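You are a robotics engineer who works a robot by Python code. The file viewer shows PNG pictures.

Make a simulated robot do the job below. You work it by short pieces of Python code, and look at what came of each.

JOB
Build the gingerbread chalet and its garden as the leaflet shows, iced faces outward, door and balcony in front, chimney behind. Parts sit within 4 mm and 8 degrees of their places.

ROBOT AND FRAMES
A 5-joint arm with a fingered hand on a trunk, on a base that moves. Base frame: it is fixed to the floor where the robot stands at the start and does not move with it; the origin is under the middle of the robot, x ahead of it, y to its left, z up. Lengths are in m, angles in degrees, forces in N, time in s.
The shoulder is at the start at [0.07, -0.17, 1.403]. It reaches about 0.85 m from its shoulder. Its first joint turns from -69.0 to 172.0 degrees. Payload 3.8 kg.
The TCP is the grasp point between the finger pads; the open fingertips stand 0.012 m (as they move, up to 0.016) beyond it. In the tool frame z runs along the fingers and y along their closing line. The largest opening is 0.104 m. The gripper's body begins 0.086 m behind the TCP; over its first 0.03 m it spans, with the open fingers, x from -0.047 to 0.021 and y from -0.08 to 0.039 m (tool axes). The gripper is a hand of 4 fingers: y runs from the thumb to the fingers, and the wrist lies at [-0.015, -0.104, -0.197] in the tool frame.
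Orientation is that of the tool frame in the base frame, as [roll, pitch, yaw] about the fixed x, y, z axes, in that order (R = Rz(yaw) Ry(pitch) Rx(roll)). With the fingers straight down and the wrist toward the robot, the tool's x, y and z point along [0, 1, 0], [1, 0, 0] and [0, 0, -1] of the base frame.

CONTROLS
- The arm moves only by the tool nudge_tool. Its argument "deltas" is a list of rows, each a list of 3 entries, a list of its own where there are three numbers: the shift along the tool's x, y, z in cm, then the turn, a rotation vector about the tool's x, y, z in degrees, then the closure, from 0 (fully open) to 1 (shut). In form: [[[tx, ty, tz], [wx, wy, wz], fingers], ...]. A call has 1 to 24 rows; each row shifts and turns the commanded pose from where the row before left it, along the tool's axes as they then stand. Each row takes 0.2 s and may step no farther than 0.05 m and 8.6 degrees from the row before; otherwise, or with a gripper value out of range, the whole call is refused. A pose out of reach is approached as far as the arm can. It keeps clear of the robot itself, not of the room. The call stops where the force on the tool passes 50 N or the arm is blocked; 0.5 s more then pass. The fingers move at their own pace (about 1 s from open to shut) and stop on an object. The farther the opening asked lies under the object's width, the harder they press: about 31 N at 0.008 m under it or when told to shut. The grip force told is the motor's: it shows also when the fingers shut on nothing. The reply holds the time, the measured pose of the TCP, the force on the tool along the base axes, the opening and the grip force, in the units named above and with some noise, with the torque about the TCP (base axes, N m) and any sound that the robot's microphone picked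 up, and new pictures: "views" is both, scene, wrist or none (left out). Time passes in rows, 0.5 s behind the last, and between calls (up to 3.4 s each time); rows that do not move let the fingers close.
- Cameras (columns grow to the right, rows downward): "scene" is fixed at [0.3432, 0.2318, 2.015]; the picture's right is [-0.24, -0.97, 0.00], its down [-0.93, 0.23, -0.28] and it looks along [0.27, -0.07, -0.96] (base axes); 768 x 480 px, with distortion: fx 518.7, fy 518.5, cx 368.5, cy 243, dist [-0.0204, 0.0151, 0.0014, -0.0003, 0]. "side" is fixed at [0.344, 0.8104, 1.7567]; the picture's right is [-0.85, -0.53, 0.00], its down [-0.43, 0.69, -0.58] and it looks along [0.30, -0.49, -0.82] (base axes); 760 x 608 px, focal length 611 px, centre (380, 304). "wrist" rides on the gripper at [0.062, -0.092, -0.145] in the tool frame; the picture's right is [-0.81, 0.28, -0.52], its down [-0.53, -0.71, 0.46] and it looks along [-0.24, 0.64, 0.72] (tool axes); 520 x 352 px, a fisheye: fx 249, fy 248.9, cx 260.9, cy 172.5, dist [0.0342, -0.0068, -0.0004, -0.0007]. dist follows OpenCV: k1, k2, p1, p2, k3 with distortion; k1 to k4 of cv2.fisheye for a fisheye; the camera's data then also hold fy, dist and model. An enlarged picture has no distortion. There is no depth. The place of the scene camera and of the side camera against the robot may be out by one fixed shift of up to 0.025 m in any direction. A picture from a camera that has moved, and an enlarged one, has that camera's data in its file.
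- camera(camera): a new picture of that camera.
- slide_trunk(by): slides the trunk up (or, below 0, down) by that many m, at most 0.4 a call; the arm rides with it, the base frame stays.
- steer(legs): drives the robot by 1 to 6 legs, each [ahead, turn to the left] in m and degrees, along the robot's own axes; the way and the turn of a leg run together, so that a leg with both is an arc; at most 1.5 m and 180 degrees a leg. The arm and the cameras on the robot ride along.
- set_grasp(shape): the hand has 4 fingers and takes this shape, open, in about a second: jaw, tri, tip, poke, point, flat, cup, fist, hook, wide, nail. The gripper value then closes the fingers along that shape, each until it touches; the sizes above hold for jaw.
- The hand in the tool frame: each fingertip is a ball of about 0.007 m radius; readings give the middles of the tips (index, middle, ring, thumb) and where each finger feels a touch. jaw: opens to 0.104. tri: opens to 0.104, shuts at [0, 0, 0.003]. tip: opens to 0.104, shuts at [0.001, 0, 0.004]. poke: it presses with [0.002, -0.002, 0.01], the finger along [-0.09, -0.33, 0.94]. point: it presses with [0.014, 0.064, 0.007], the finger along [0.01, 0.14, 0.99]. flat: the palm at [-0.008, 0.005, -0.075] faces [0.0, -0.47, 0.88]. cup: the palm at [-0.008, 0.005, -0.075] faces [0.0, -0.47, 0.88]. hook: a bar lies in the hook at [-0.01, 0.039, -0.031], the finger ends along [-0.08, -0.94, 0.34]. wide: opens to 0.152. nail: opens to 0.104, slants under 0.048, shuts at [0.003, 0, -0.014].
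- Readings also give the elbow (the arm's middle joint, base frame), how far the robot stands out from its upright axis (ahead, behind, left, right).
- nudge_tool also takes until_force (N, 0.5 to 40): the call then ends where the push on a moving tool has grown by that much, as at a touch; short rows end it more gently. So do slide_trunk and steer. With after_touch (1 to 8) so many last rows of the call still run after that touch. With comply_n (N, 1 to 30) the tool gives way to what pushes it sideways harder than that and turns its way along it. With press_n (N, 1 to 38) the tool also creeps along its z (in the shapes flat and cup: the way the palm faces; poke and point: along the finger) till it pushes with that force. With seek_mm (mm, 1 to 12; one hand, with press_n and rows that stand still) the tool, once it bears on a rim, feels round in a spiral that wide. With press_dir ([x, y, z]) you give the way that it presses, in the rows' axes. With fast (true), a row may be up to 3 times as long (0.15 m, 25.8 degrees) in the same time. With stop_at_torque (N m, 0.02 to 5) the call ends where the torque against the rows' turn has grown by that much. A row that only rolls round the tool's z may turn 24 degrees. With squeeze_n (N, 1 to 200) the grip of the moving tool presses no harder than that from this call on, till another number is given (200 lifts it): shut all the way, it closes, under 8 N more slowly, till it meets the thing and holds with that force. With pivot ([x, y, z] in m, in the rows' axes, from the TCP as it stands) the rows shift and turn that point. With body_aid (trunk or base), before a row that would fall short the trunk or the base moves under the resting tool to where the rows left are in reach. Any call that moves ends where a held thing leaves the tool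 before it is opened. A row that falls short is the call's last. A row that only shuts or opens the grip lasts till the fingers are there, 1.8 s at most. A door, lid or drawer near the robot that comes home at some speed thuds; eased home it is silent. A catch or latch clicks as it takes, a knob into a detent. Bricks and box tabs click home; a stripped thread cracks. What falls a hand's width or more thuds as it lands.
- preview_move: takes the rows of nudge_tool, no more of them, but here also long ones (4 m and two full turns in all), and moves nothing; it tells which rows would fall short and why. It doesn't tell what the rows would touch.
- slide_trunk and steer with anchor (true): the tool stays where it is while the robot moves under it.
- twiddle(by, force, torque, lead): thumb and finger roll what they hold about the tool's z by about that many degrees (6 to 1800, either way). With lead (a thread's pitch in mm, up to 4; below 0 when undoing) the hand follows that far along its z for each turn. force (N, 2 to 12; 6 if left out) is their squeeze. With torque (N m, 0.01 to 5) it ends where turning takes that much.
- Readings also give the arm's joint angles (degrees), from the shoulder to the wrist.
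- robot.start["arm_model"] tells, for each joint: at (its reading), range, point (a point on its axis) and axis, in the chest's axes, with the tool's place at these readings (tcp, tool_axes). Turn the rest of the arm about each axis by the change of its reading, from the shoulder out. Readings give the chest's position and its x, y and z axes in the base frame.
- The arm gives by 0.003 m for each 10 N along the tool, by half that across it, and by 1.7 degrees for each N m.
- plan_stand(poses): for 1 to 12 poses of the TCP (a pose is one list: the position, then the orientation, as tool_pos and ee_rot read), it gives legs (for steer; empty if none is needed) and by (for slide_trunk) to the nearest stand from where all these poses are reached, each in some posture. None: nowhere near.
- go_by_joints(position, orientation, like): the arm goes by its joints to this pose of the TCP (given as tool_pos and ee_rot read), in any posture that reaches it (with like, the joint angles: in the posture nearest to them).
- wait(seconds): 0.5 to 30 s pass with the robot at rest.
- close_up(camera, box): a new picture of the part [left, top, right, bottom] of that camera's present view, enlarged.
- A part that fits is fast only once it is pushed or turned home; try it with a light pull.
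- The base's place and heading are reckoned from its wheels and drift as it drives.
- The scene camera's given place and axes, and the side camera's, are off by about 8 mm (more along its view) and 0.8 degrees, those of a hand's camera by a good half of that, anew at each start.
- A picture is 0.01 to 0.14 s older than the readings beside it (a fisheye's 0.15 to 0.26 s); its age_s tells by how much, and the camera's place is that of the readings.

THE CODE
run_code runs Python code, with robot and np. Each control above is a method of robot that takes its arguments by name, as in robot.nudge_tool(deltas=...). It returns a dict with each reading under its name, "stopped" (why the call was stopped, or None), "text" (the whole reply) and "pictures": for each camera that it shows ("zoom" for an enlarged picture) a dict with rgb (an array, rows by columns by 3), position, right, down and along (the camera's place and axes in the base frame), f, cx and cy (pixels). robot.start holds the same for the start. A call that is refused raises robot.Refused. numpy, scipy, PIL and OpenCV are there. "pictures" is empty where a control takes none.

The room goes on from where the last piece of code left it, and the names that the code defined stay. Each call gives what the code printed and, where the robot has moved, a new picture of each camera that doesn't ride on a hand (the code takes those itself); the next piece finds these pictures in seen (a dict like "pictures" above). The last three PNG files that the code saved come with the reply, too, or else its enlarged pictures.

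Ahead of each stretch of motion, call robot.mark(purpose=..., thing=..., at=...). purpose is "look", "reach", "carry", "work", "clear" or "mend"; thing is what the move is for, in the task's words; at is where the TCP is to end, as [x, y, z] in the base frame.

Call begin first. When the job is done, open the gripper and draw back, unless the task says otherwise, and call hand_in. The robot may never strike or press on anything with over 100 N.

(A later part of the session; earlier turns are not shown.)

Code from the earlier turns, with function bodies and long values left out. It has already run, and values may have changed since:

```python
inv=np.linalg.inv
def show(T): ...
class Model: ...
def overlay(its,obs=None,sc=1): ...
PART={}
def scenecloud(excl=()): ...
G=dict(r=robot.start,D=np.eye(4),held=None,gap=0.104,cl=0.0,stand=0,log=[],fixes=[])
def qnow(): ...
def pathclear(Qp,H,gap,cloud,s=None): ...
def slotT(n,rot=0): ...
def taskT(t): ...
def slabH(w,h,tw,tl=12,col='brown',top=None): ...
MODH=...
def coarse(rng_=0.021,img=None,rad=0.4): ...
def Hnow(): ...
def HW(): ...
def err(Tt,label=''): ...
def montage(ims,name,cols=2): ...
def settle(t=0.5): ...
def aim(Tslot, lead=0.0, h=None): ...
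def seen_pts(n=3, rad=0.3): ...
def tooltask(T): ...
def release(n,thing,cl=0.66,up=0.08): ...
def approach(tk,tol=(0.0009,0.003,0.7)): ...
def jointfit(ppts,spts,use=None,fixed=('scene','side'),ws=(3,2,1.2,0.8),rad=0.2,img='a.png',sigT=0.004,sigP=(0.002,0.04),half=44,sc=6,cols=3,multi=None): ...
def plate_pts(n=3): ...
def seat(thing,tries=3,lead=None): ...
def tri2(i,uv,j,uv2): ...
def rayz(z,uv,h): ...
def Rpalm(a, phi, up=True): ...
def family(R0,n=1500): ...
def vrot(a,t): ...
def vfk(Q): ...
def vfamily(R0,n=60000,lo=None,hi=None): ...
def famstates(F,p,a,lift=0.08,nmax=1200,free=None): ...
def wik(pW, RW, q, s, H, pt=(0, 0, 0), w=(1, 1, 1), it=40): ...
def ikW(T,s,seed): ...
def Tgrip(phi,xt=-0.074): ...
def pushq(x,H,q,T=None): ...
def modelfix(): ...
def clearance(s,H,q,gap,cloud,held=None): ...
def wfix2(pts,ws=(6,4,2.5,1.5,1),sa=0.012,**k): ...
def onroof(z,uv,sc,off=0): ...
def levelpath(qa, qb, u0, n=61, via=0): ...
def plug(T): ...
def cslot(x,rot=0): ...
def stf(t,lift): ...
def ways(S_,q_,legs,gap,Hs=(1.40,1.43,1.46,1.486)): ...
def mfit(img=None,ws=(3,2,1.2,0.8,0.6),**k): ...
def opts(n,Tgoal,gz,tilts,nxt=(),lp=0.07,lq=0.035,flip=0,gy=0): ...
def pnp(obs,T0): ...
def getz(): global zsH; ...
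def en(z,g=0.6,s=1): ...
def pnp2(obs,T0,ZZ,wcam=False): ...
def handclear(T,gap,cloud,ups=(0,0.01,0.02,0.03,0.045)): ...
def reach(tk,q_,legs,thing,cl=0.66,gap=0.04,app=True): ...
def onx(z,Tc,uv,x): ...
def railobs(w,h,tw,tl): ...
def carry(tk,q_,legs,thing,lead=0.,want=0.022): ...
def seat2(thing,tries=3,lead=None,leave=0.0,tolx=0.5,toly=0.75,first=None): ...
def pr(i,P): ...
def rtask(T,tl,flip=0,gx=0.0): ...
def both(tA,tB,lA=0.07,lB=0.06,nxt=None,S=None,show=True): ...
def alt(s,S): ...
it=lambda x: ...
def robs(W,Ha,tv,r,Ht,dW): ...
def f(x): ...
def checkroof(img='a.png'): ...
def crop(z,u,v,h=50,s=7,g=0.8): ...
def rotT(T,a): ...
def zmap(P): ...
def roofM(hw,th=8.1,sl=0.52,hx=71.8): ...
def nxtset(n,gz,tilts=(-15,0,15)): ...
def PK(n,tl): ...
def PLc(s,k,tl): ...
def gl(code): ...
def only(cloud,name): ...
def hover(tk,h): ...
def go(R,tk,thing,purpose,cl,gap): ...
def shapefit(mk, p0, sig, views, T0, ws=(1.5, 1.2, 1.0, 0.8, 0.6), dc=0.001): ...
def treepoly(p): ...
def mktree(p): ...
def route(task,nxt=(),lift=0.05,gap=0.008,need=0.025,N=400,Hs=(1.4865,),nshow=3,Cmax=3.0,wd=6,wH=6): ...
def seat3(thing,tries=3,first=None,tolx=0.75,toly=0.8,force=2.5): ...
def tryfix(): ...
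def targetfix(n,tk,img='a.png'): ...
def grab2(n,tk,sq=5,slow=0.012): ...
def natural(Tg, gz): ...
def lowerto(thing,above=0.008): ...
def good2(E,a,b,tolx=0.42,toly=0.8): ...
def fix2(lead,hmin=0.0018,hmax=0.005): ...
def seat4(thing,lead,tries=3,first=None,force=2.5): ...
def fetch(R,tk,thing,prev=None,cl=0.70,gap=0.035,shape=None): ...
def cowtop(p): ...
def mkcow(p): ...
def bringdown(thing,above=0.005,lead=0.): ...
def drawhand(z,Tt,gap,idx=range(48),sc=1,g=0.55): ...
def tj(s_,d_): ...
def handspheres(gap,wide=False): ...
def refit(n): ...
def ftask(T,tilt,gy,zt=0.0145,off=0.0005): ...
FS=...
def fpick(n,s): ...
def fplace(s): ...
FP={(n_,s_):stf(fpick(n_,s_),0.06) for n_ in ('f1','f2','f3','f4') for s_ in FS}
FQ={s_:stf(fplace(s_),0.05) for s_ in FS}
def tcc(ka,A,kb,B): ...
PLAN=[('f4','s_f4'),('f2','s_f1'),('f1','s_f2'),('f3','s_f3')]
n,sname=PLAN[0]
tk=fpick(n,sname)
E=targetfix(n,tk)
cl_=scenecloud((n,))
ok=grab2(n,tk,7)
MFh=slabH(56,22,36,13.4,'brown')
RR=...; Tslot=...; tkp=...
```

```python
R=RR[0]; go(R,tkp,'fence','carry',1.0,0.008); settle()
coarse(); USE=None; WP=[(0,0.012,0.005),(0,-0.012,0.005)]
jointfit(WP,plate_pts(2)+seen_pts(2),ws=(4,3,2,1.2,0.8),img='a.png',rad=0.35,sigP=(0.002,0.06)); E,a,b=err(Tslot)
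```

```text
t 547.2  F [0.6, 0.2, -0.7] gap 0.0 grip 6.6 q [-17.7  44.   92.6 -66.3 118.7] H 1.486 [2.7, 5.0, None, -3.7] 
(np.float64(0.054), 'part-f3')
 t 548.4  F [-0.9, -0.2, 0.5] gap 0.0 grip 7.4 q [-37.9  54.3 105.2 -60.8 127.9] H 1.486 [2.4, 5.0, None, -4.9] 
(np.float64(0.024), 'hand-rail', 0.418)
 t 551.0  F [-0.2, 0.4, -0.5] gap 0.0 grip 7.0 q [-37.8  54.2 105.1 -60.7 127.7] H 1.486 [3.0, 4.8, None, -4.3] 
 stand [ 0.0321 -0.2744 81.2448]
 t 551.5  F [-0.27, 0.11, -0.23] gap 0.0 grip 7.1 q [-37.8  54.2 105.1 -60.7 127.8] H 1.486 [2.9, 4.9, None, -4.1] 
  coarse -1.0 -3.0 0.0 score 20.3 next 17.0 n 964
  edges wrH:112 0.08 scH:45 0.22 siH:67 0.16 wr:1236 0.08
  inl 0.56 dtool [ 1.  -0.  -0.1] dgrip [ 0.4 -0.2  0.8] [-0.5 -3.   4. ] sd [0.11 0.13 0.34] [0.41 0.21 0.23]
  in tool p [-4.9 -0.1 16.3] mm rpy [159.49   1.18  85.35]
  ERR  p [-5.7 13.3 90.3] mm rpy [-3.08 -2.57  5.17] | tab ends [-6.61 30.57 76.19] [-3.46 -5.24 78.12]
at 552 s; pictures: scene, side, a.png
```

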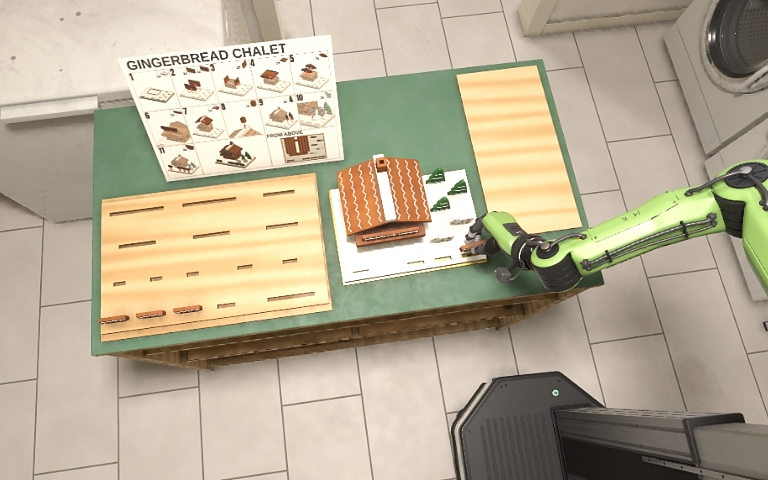

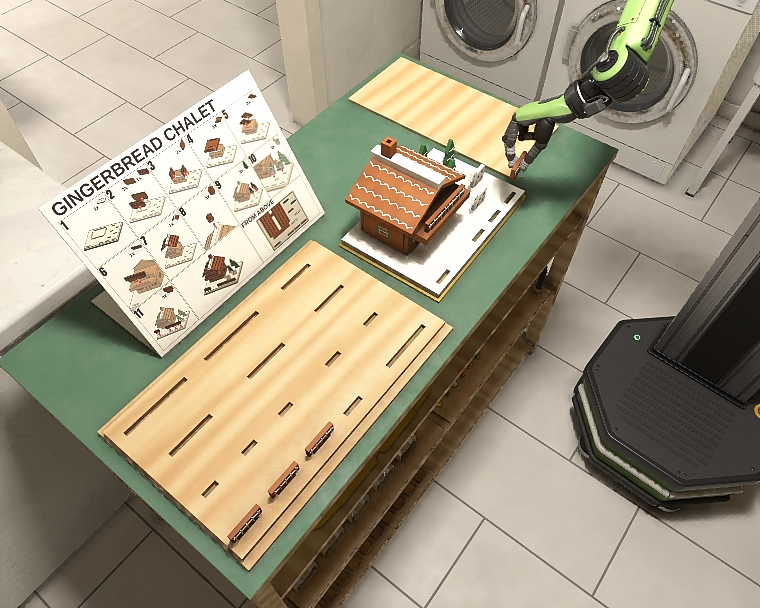

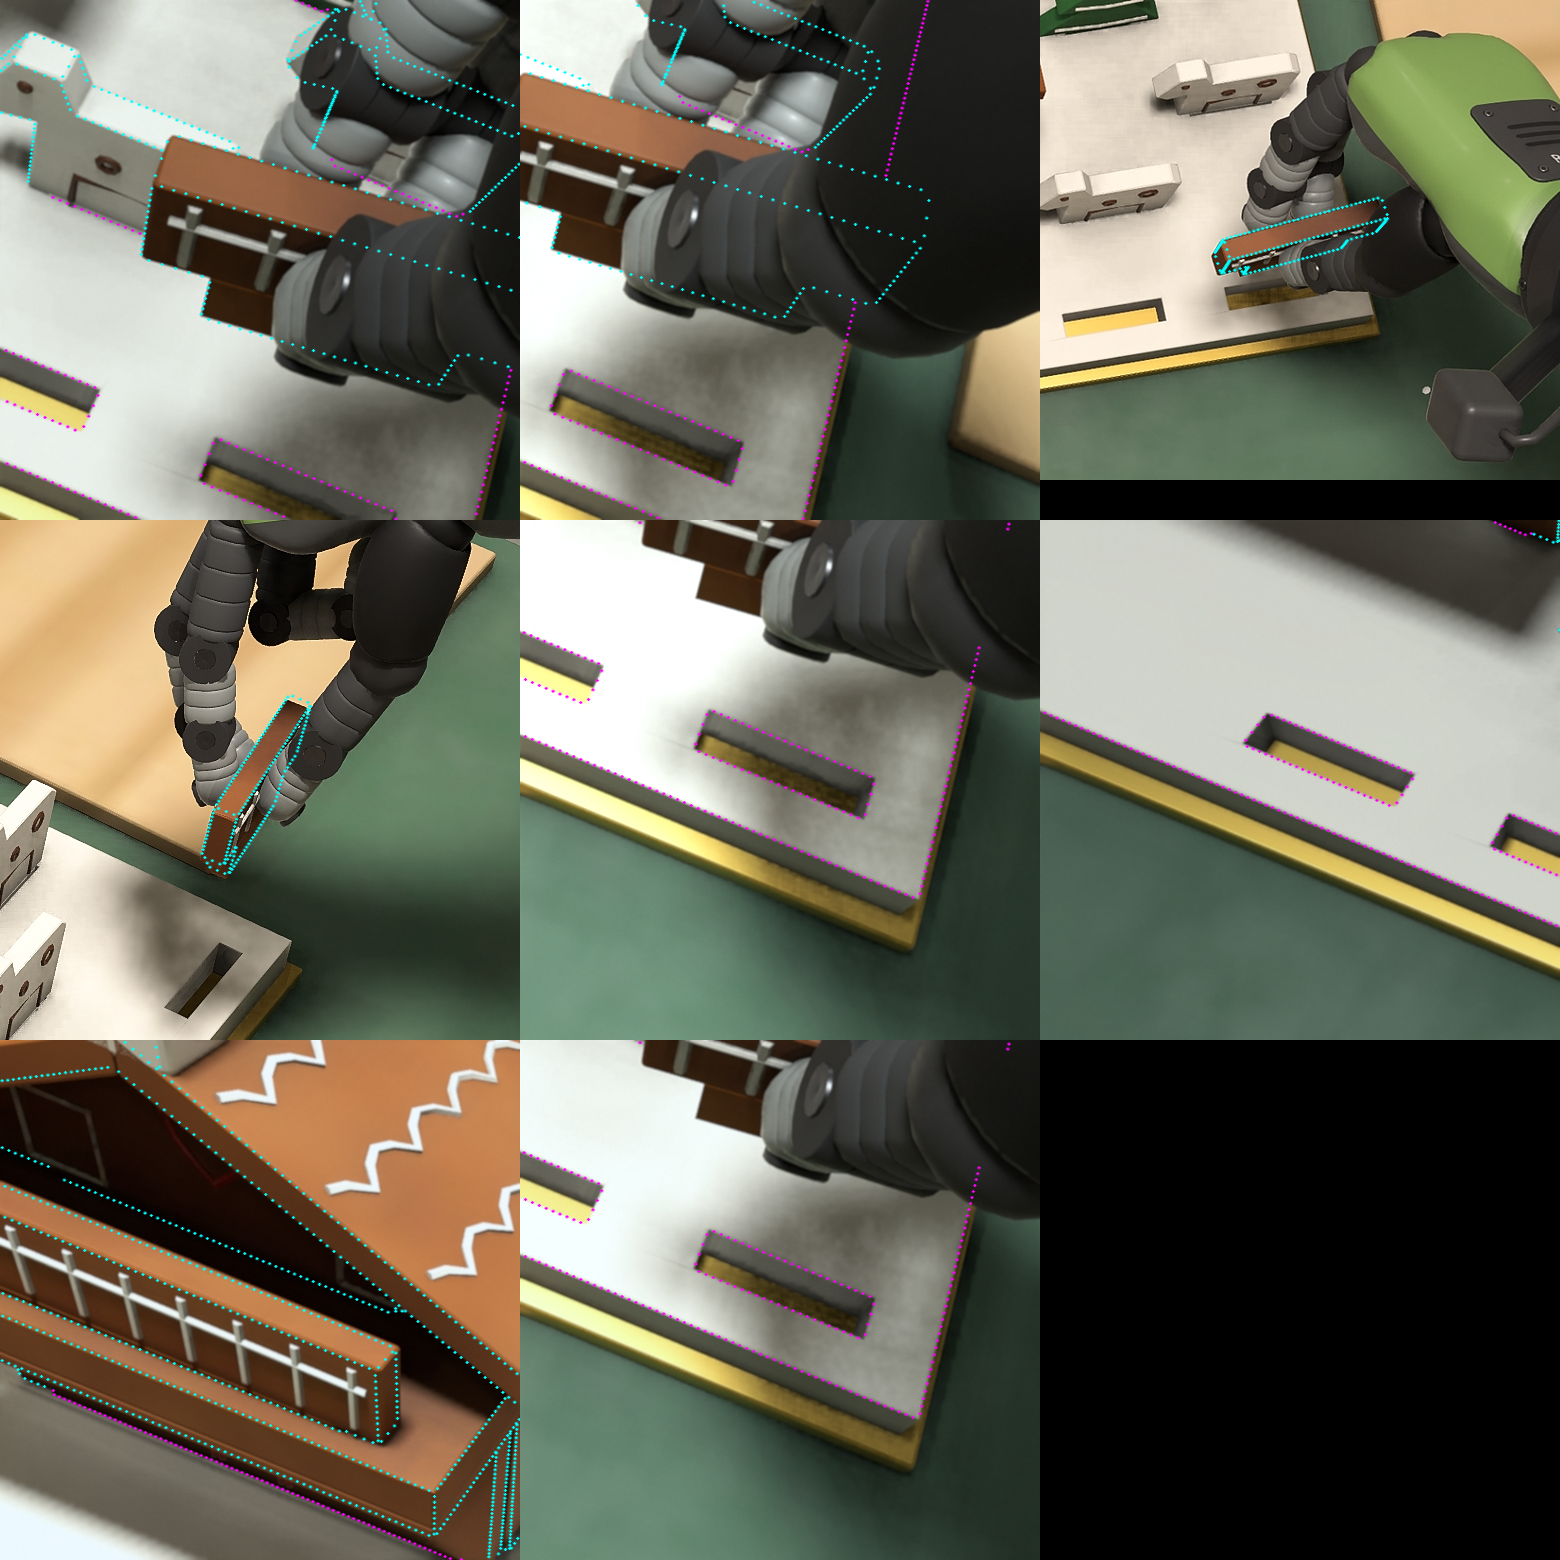

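```python
def mkfence(p):
    w,h,t,tl,th=p; poly=[(-w,0.2),(-t,0.2),(-t,-tl),(t,-tl),(t,0.2),(w,0.2),(w,h),(-w,h)]
    M=Model('brown').prism(poly,th); M.tw=36; M.tl=tl; return M
views=[(z,Tc,oc) for z,Tc,M,T,oc in G['its'] if M is G['held'][0]]
pF,Tp2=shapefit(mkfence,[27.8,21.8,17.9,13.2,7.6],np.array([1,1,1,0.5,0.15]),views,G['Tp'],ws=(3,2,1.5,1.2,1.0,0.8,0.6),dc=0.0015); print(show(inv(Tslot)@Tp2))
montage([crop(views[2][0],384,240,130,3),crop(views[3][0],380,304,130,3)],'b.png')
```

```text
p [27.86 21.34 18.01 13.13  7.71] dpose [ 0.06  1.11 -0.84] [-0.36  0.06  0.31] dcam [ 1.03 -0.62  0.63] med 0.033052651161281796
p [-5.7 14.4 89.4] mm rpy [-3.45 -2.5   5.48]
at 552 s; pictures: a.png, b.png
```

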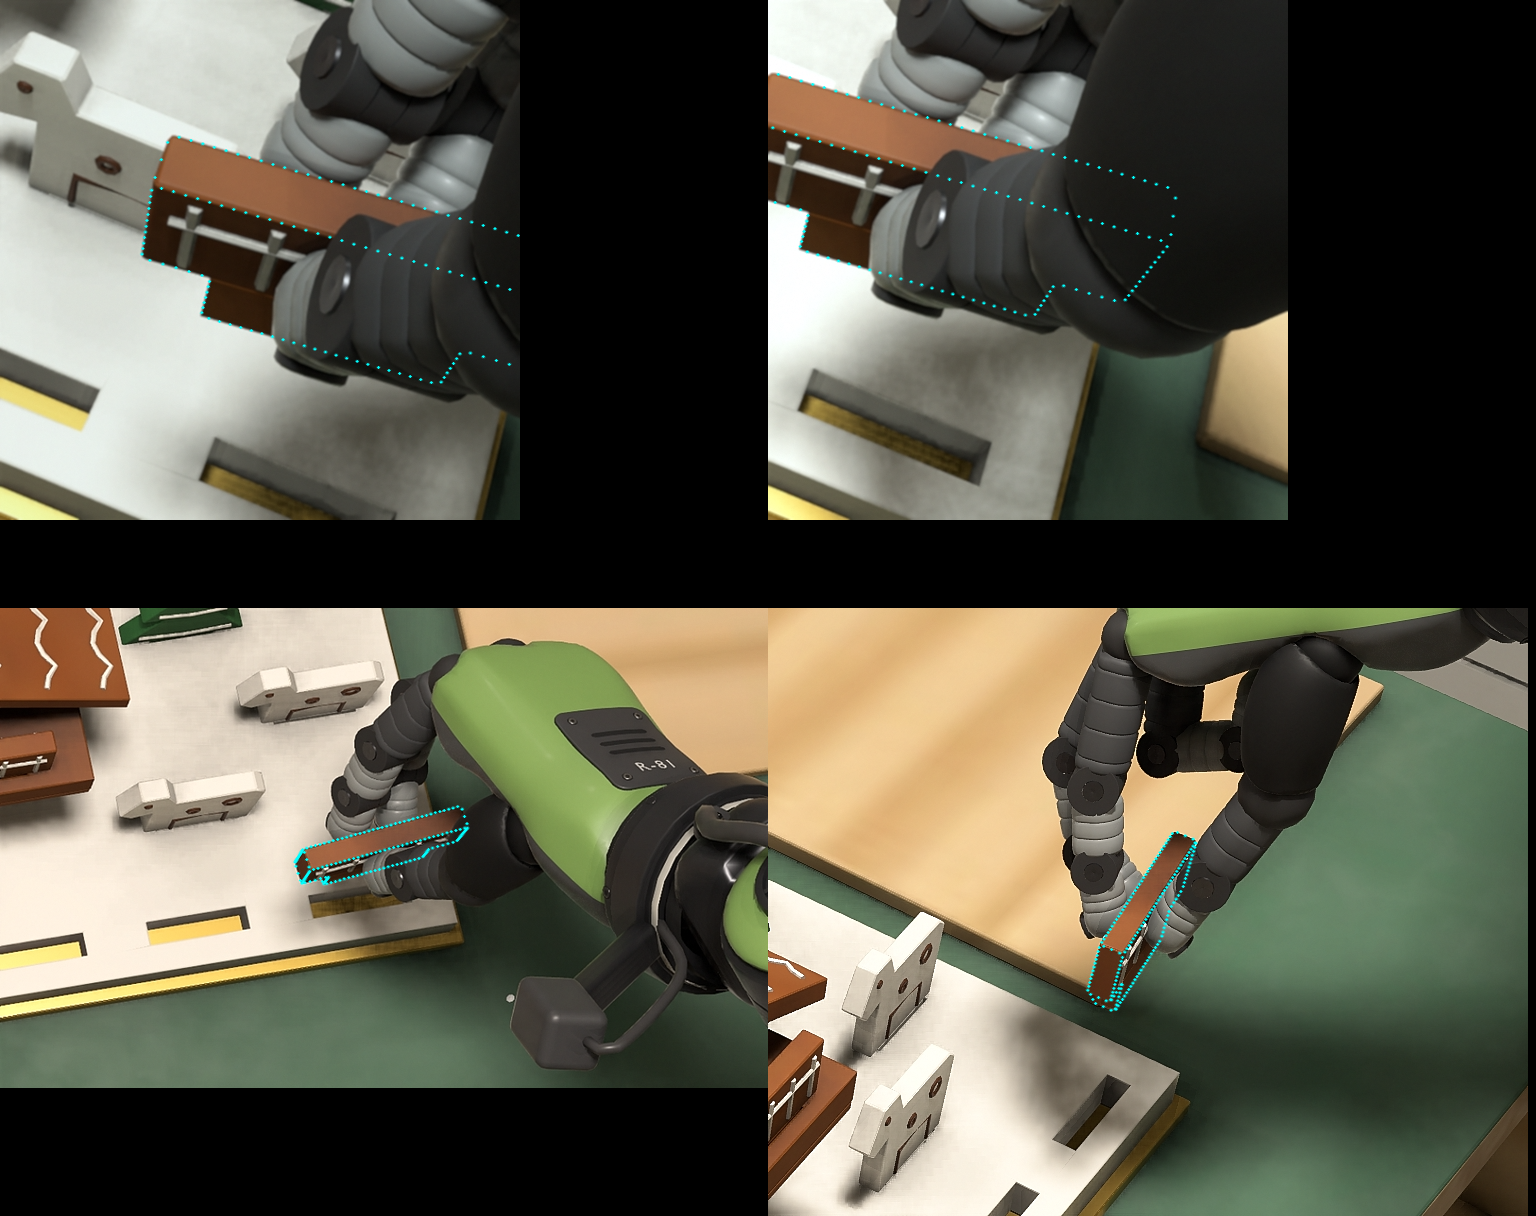

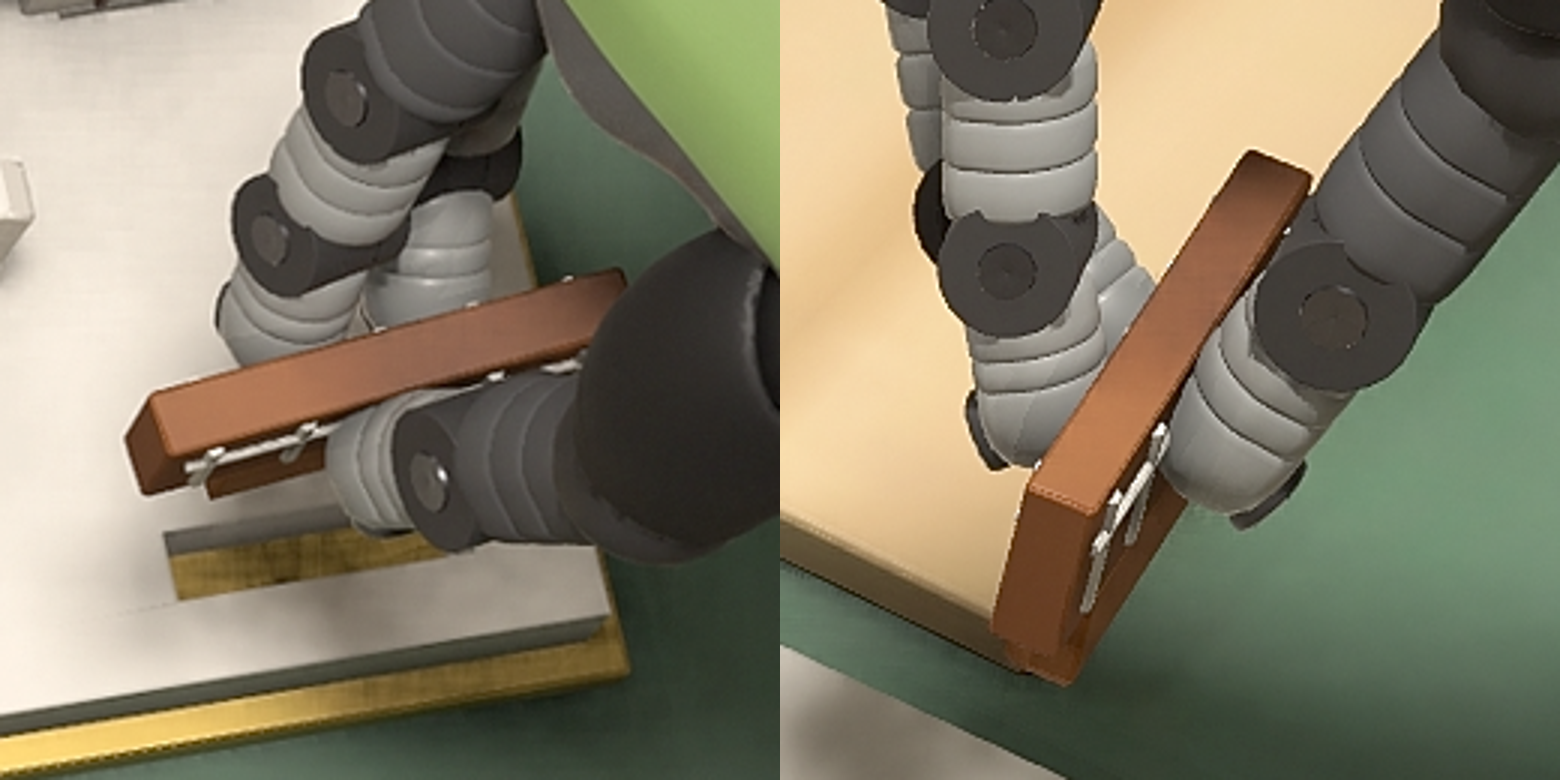

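```python
MFh=mkfence([27.85,21.5,17.95,13.15,7.65]); MODH['fence']=MFh; G['held']=(MFh,inv(G['Tt'])@Tp2); G['Tp']=Tp2.copy()
WP=[(0,0.016,0.005)]
E,a,b=bringdown('fence',0.006,-3); USE=('plate',); SP=[]
```

```text
q1 [-34.2  48.1  97.6 -57.6 126.6] dz -0.0522 (np.float64(25.7), np.int64(19), np.str_('cow2'))
 t 552.5  F [-0.4, 0.6, -0.8] gap 0.0 grip 6.6 q [-34.2  48.2  97.3 -57.3 126.6] H 1.486 [3.6, 5.1, None, -4.0] 
 t 553.5  F [-0.2, 0.4, 0.0] gap 0.0 grip 7.8 q [-34.4  48.4  97.7 -57.6 126.7] H 1.453 [3.2, 5.7, None, -4.3] 
 t 554.0  F [-0.23, 0.12, 0.09] gap 0.0 grip 6.5 q [-34.4  48.3  97.6 -57.5 126.7] H 1.453 [3.7, 4.0, None, -4.1] 
  edges wrH:64 0.04 scH:60 0.08 siH:83 0.07 wr:556 0.03
  inl 0.59 dtool [ 0.3  1.8 -0.7] dgrip [ 0.  -1.3  0.7] [ 0.3  0.1 -0.2] sd [0.12 0.11 0.26] [0.39 0.24 0.23]
  in tool p [-5.1 -0.  16.4] mm rpy [159.43   0.97  85.32]
  ERR  p [ 0.4  0.3 19.6] mm rpy [-2.79 -0.07  0.02] | tab ends [ 0.45 17.63  5.58] [  0.46 -18.33   7.33]
at 554 s; pictures: scene, side, a.png
```

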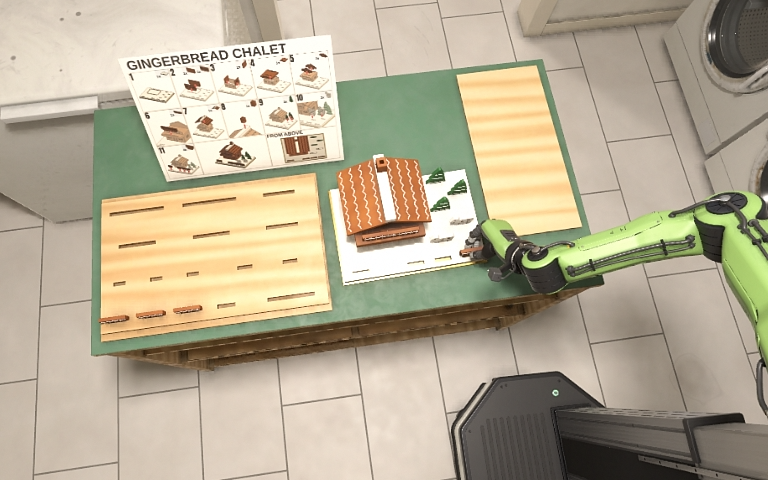

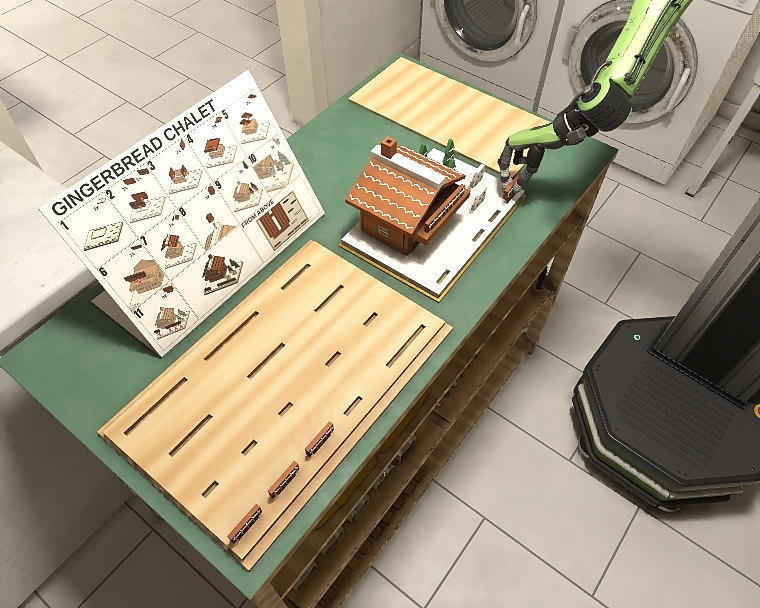

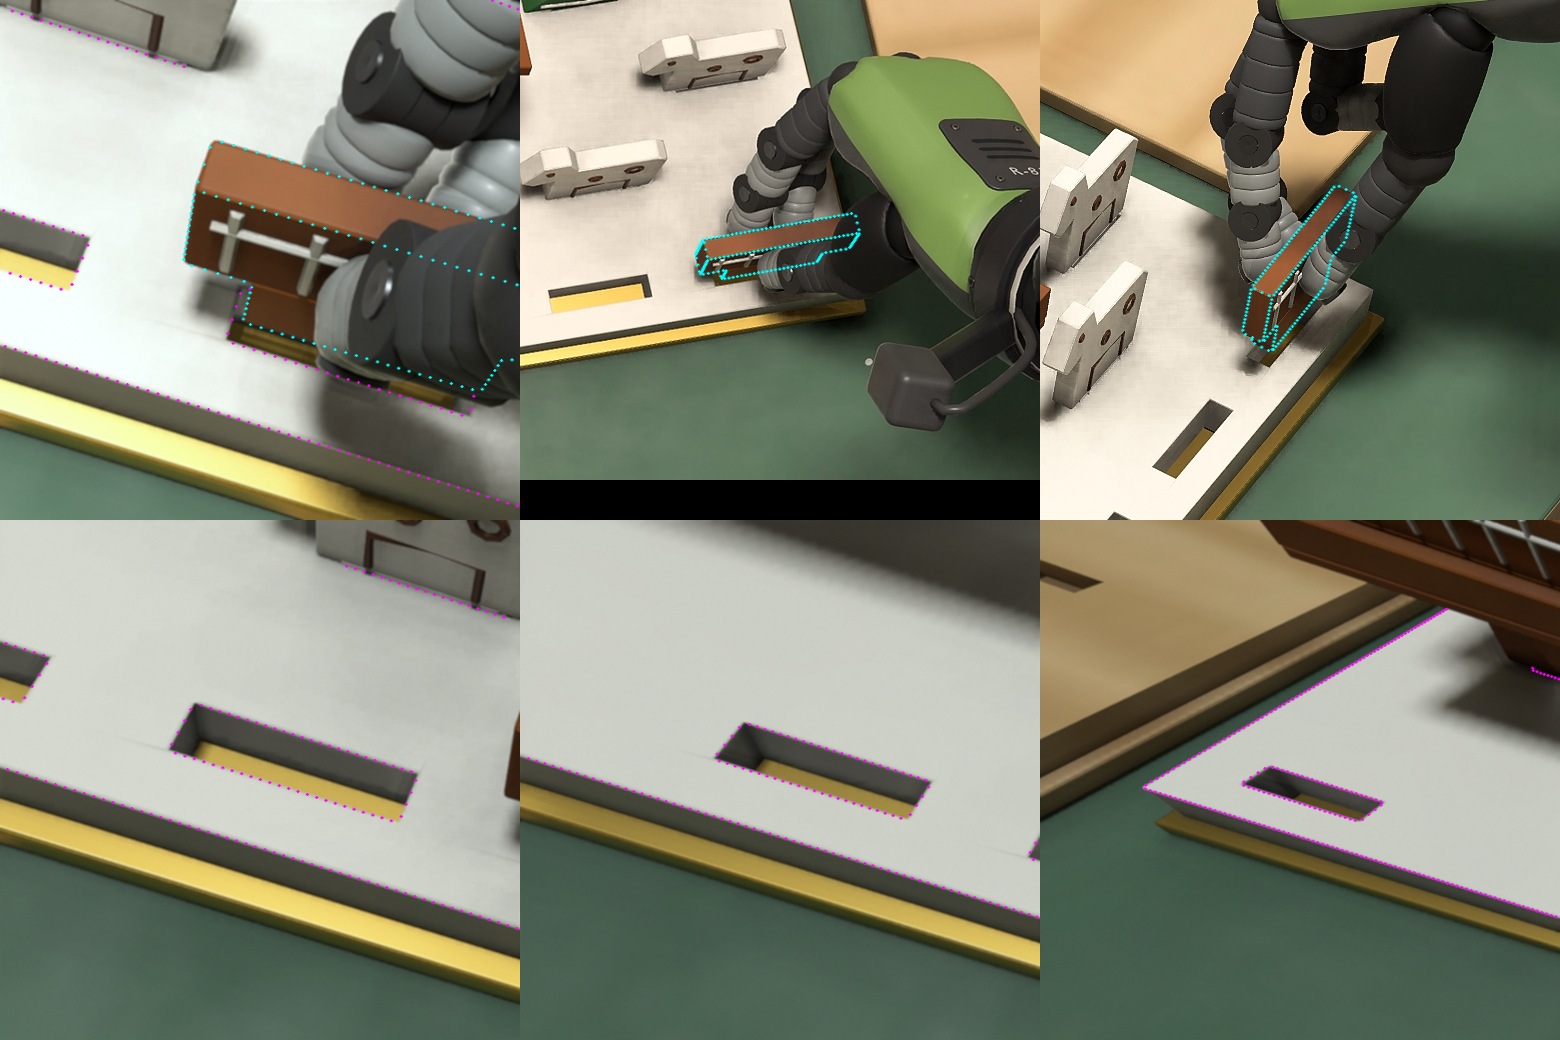

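```python
ok=seat4('fence',-3,2,(E,a,b)); print(ok)
montage(overlay(G['its'])[:3],'a.png')
```

```text
lead corner after the trim 4.3 mm, now 5.6
 t 554.6  F [0.2, 0.1, 0.3] gap 0.0 grip 6.6 q [-34.2  48.1  97.5 -57.5 126.4] H 1.453 [2.6, 5.0, None, -3.7] 
 t 555.1  F [0.2, 0.21, -0.47] gap 0.0 grip 6.7 q [-34.2  48.1  97.5 -57.5 126.4] H 1.453 [2.7, 4.8, None, -4.4] 
  edges wrH:64 0.04 scH:67 0.07 siH:80 0.05 wr:550 0.03
  inl 0.61 dtool [-0.1  0.6 -0.2] dgrip [ 0.1  0.1 -0.2] [0.1 0.  0.1] sd [0.11 0.11 0.25] [0.39 0.23 0.23]
  in tool p [-5.1  0.1 16.6] mm rpy [159.51   0.92  85.28]
  ERR  p [-0.2  0.4 18.4] mm rpy [-2.74  0.05  0.05] | tab ends [-0.27 17.74  4.41] [ -0.24 -18.22   6.13]
 t 556.9  F [-0.3, -0.1, 0.9] gap 0.0 grip 7.3 q [-34.1  48.1  97.4 -57.5 126.4] H 1.435 [3.0, 4.7, None, -4.3] 
  sank 18.0 of 18.4
  edges wrH:49 0.05 scH:65 0.14 siH:62 0.08 wr:288 0.03
  inl 0.59 dtool [ 0.1 -1.3  1.2] dgrip [ 0.   0.3 -0.3] [1.5 0.5 0.3] sd [0.21 0.17 0.3 ] [0.54 0.55 0.28]
  in tool p [-4.9  0.1 16.9] mm rpy [161.03   0.33  85.15]
  ERR  p [0.1 1.  0.6] mm rpy [-1.09  0.48  0.36] | tab ends [ -0.09  18.76 -12.87] [  0.13 -17.24 -12.19]
True
at 557 s; pictures: scene, side, z.png, a.png
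```

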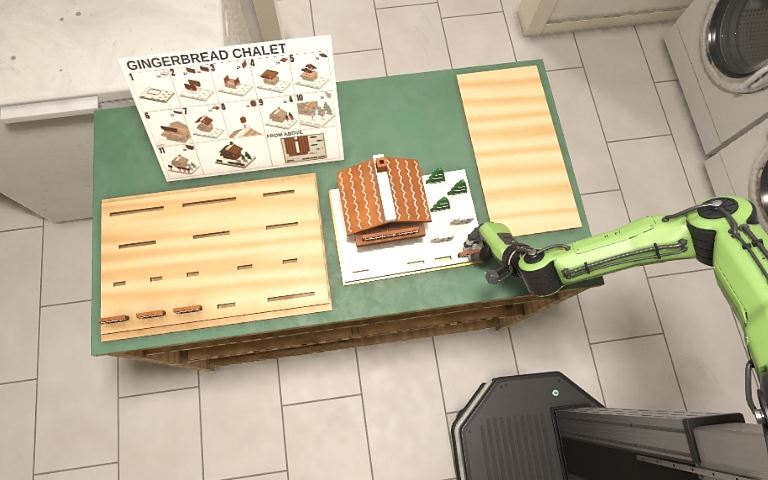

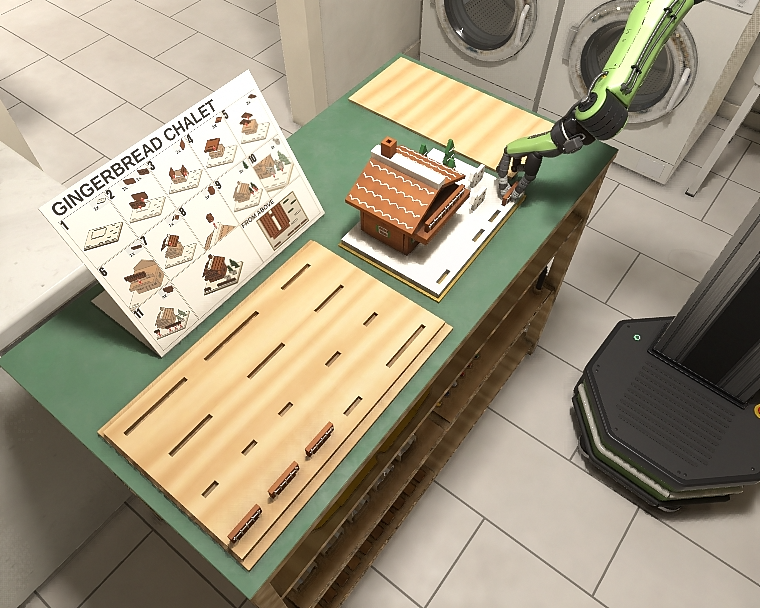

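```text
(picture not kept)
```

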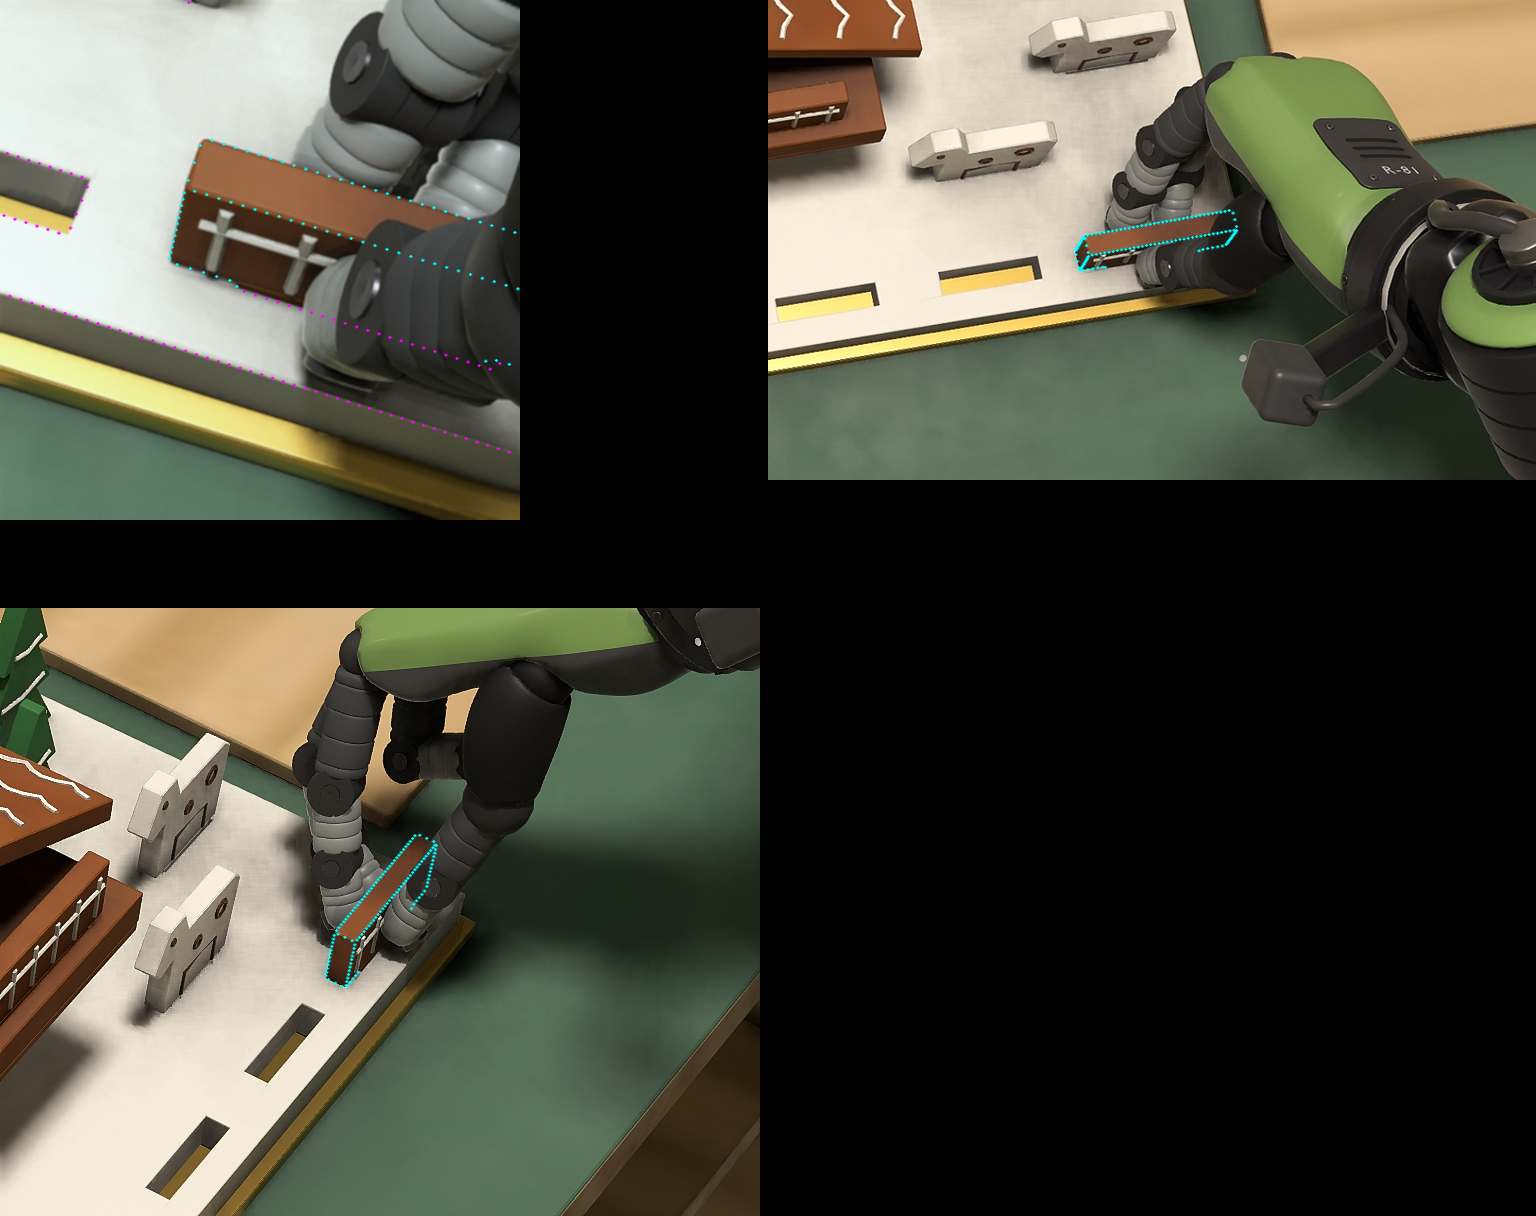

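```python
Tp_=G['Tp'].copy()
release(n,'fence',cl=0.76,up=0.05); PART[n]['T']=Tp_; prev=n
n,sname=PLAN[1]; refit(n); tk=fpick(n,sname); print(handclear(taskT(tk),0.033,scenecloud((n,)),ups=np.arange(0,0.1,0.005)))
RR=route(tk,[FQ[sname],FP[PLAN[2]]],lift=0.06,gap=0.026,N=1500,Hs=(1.4865,),need=0.022,Cmax=3.5)
```

```text
t 558.2  F [0.17, -0.22, 0.44] gap 0.0253 grip 0.2 q [-34.   48.   97.3 -57.4 126.3] H 1.435 [None, 18.4, None, None] 
  edges sc:70 0.04 si:106 0.06
f2 p [-0.1  0.1 -0. ] mm rpy [0.35 0.28 0.07]
(np.float64(21.3), np.int64(5), np.str_('f1'))
  18.9 (best 18.2) drive first H 1.4865 [ 0.048  0.442 84.   ] [ -5.  40.  78. -98.  74.] Hp 1.420 C 2.2 det 0.07 [[0.0, 12.15], [0.7227, -9.46]] 0.032 hand-f2 0.031 hand-f2
  18.9 (best 18.2) arm first H 1.4865 [ 0.048  0.442 84.   ] [ -5.  40.  78. -98.  74.] Hp 1.420 C 2.2 det 0.07 [[0.0, 12.15], [0.7227, -9.46]] 0.027 hand-rail 0.027 hand-cow2
  19.6 (best 18.2) drive first H 1.4865 [ 0.012  0.385 88.   ] [  5.  41.  62. -92.  70.] Hp 1.416 C 2.5 det 0.10 [[0.0, 14.16], [0.6661, -7.48]] 0.032 hand-f4 0.034 hand-f2
at 558 s; pictures: scene, side, 1921_zoom.png, 1922_zoom.png
```

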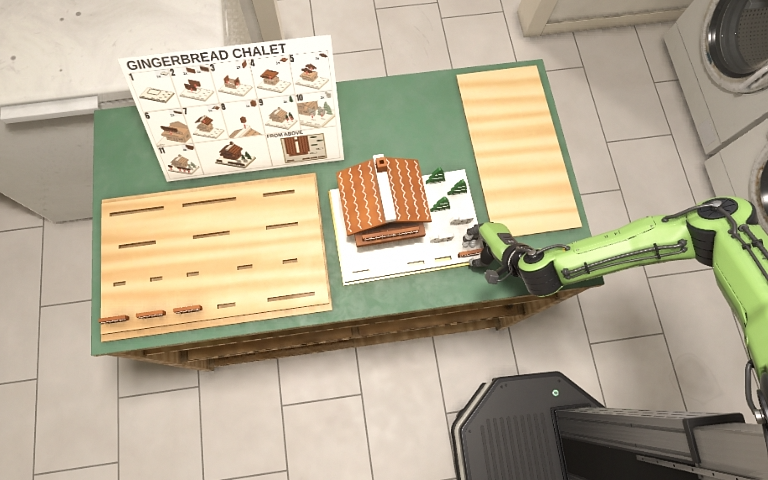

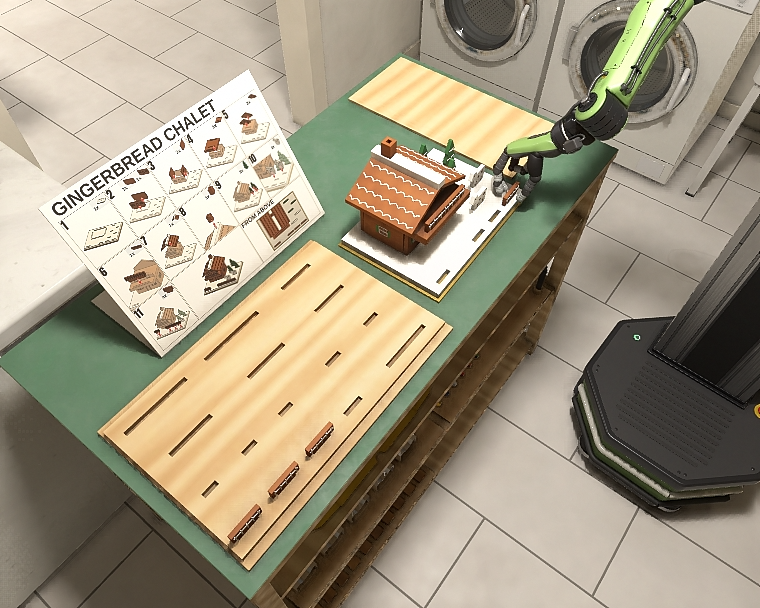

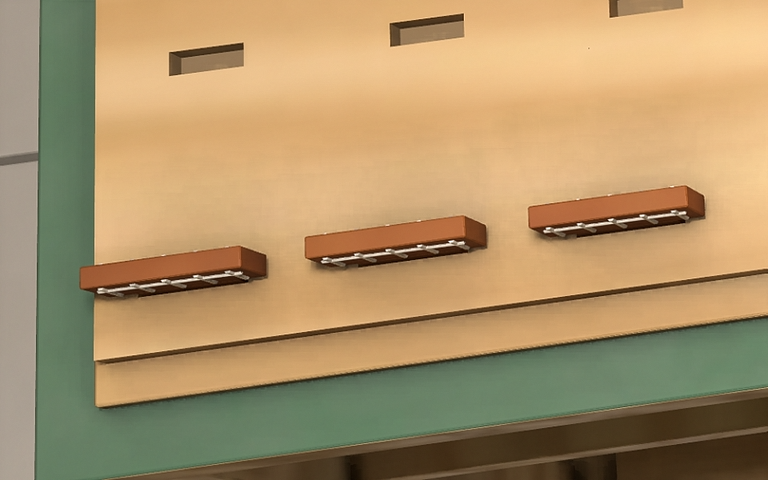

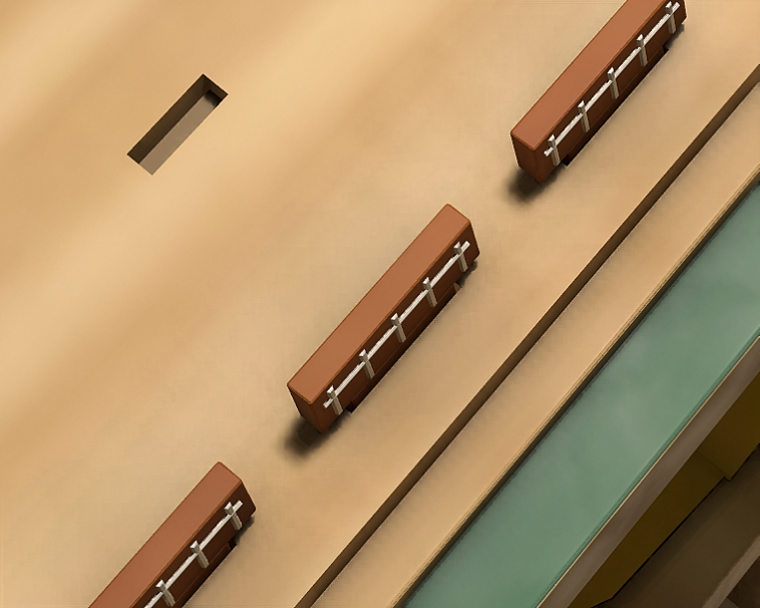

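```python
fetch(RR[0],tk,'fence',prev,cl=0.72)
E=targetfix(n,tk)
cl_=scenecloud((n,)); print([pathclear(np.array([qnow()]),HW()-E[2,3]+h,0.03,cl_) for h in (0,0.02,0.04)])
```

```text
t 559.4  F [0.3, 0.1, -0.6] gap 0.0249 grip 0.0 q [-34.   47.9  97.3 -57.5 126.2] H 1.486  
  edges sc:82 0.08 si:98 0.08
  PLACED f4 p [ 0.4  0.9 -0.1] mm rpy [-0.08 -0.04  0.72] sd [0.21 0.27 0.39] [0.58 0.51 0.22]
 t 564.3  F [-0.8, 0.4, 0.3] gap 0.0249 grip 0.1 q [-34.1  48.   97.5 -57.6 126.3] H 1.486  
 stand [ 0.0469  0.4337 83.9784]
  coarse -1.7 3.0 0.6 score 20.4 next 15.1 n 55
  wfix n 87 med 0.07 x [ 1.5  1.1 -1.2] [ 0.01  0.03 -0.38] sd [0.39 0.29 0.54]
  path via [0. 0. 0. 0. 0. 0. 0. 0. 0. 0.] pen 0.000 (np.float64(0.031), 'hand-f2')
 t 566.3  F [-0.8, 0.5, 1.2] gap 0.0279 grip 0.0 q [ -4.   39.9  78.3 -98.9  73.6] H 1.486  
 t 566.8  F [-0.2, -0.05, -0.09] gap 0.0279 grip 0.0 q [ -3.9  39.9  78.  -98.8  73.7] H 1.486  
  coarse -0.3 -2.4 -0.3 score 21.4 next 18.3 n 106
  wfix n 2738 med 0.24 x [-1.   2.1  1.2] [-0.02 -0.02 -0.01] sd [0.09 0.13 0.18]
  wfix n 342 med 0.08 x [ 0.5 -0.6 -0.8] [-0.02  0.13  0.01] sd [0.25 0.18 0.28]
  off [-0.5  0.8 71.1]
[(np.float64(0.006), 'hand-table'), (np.float64(0.026), 'hand-f1'), (np.float64(0.037), 'hand-f1')]
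at 567 s; pictures: scene, side, b.png, a.png
```

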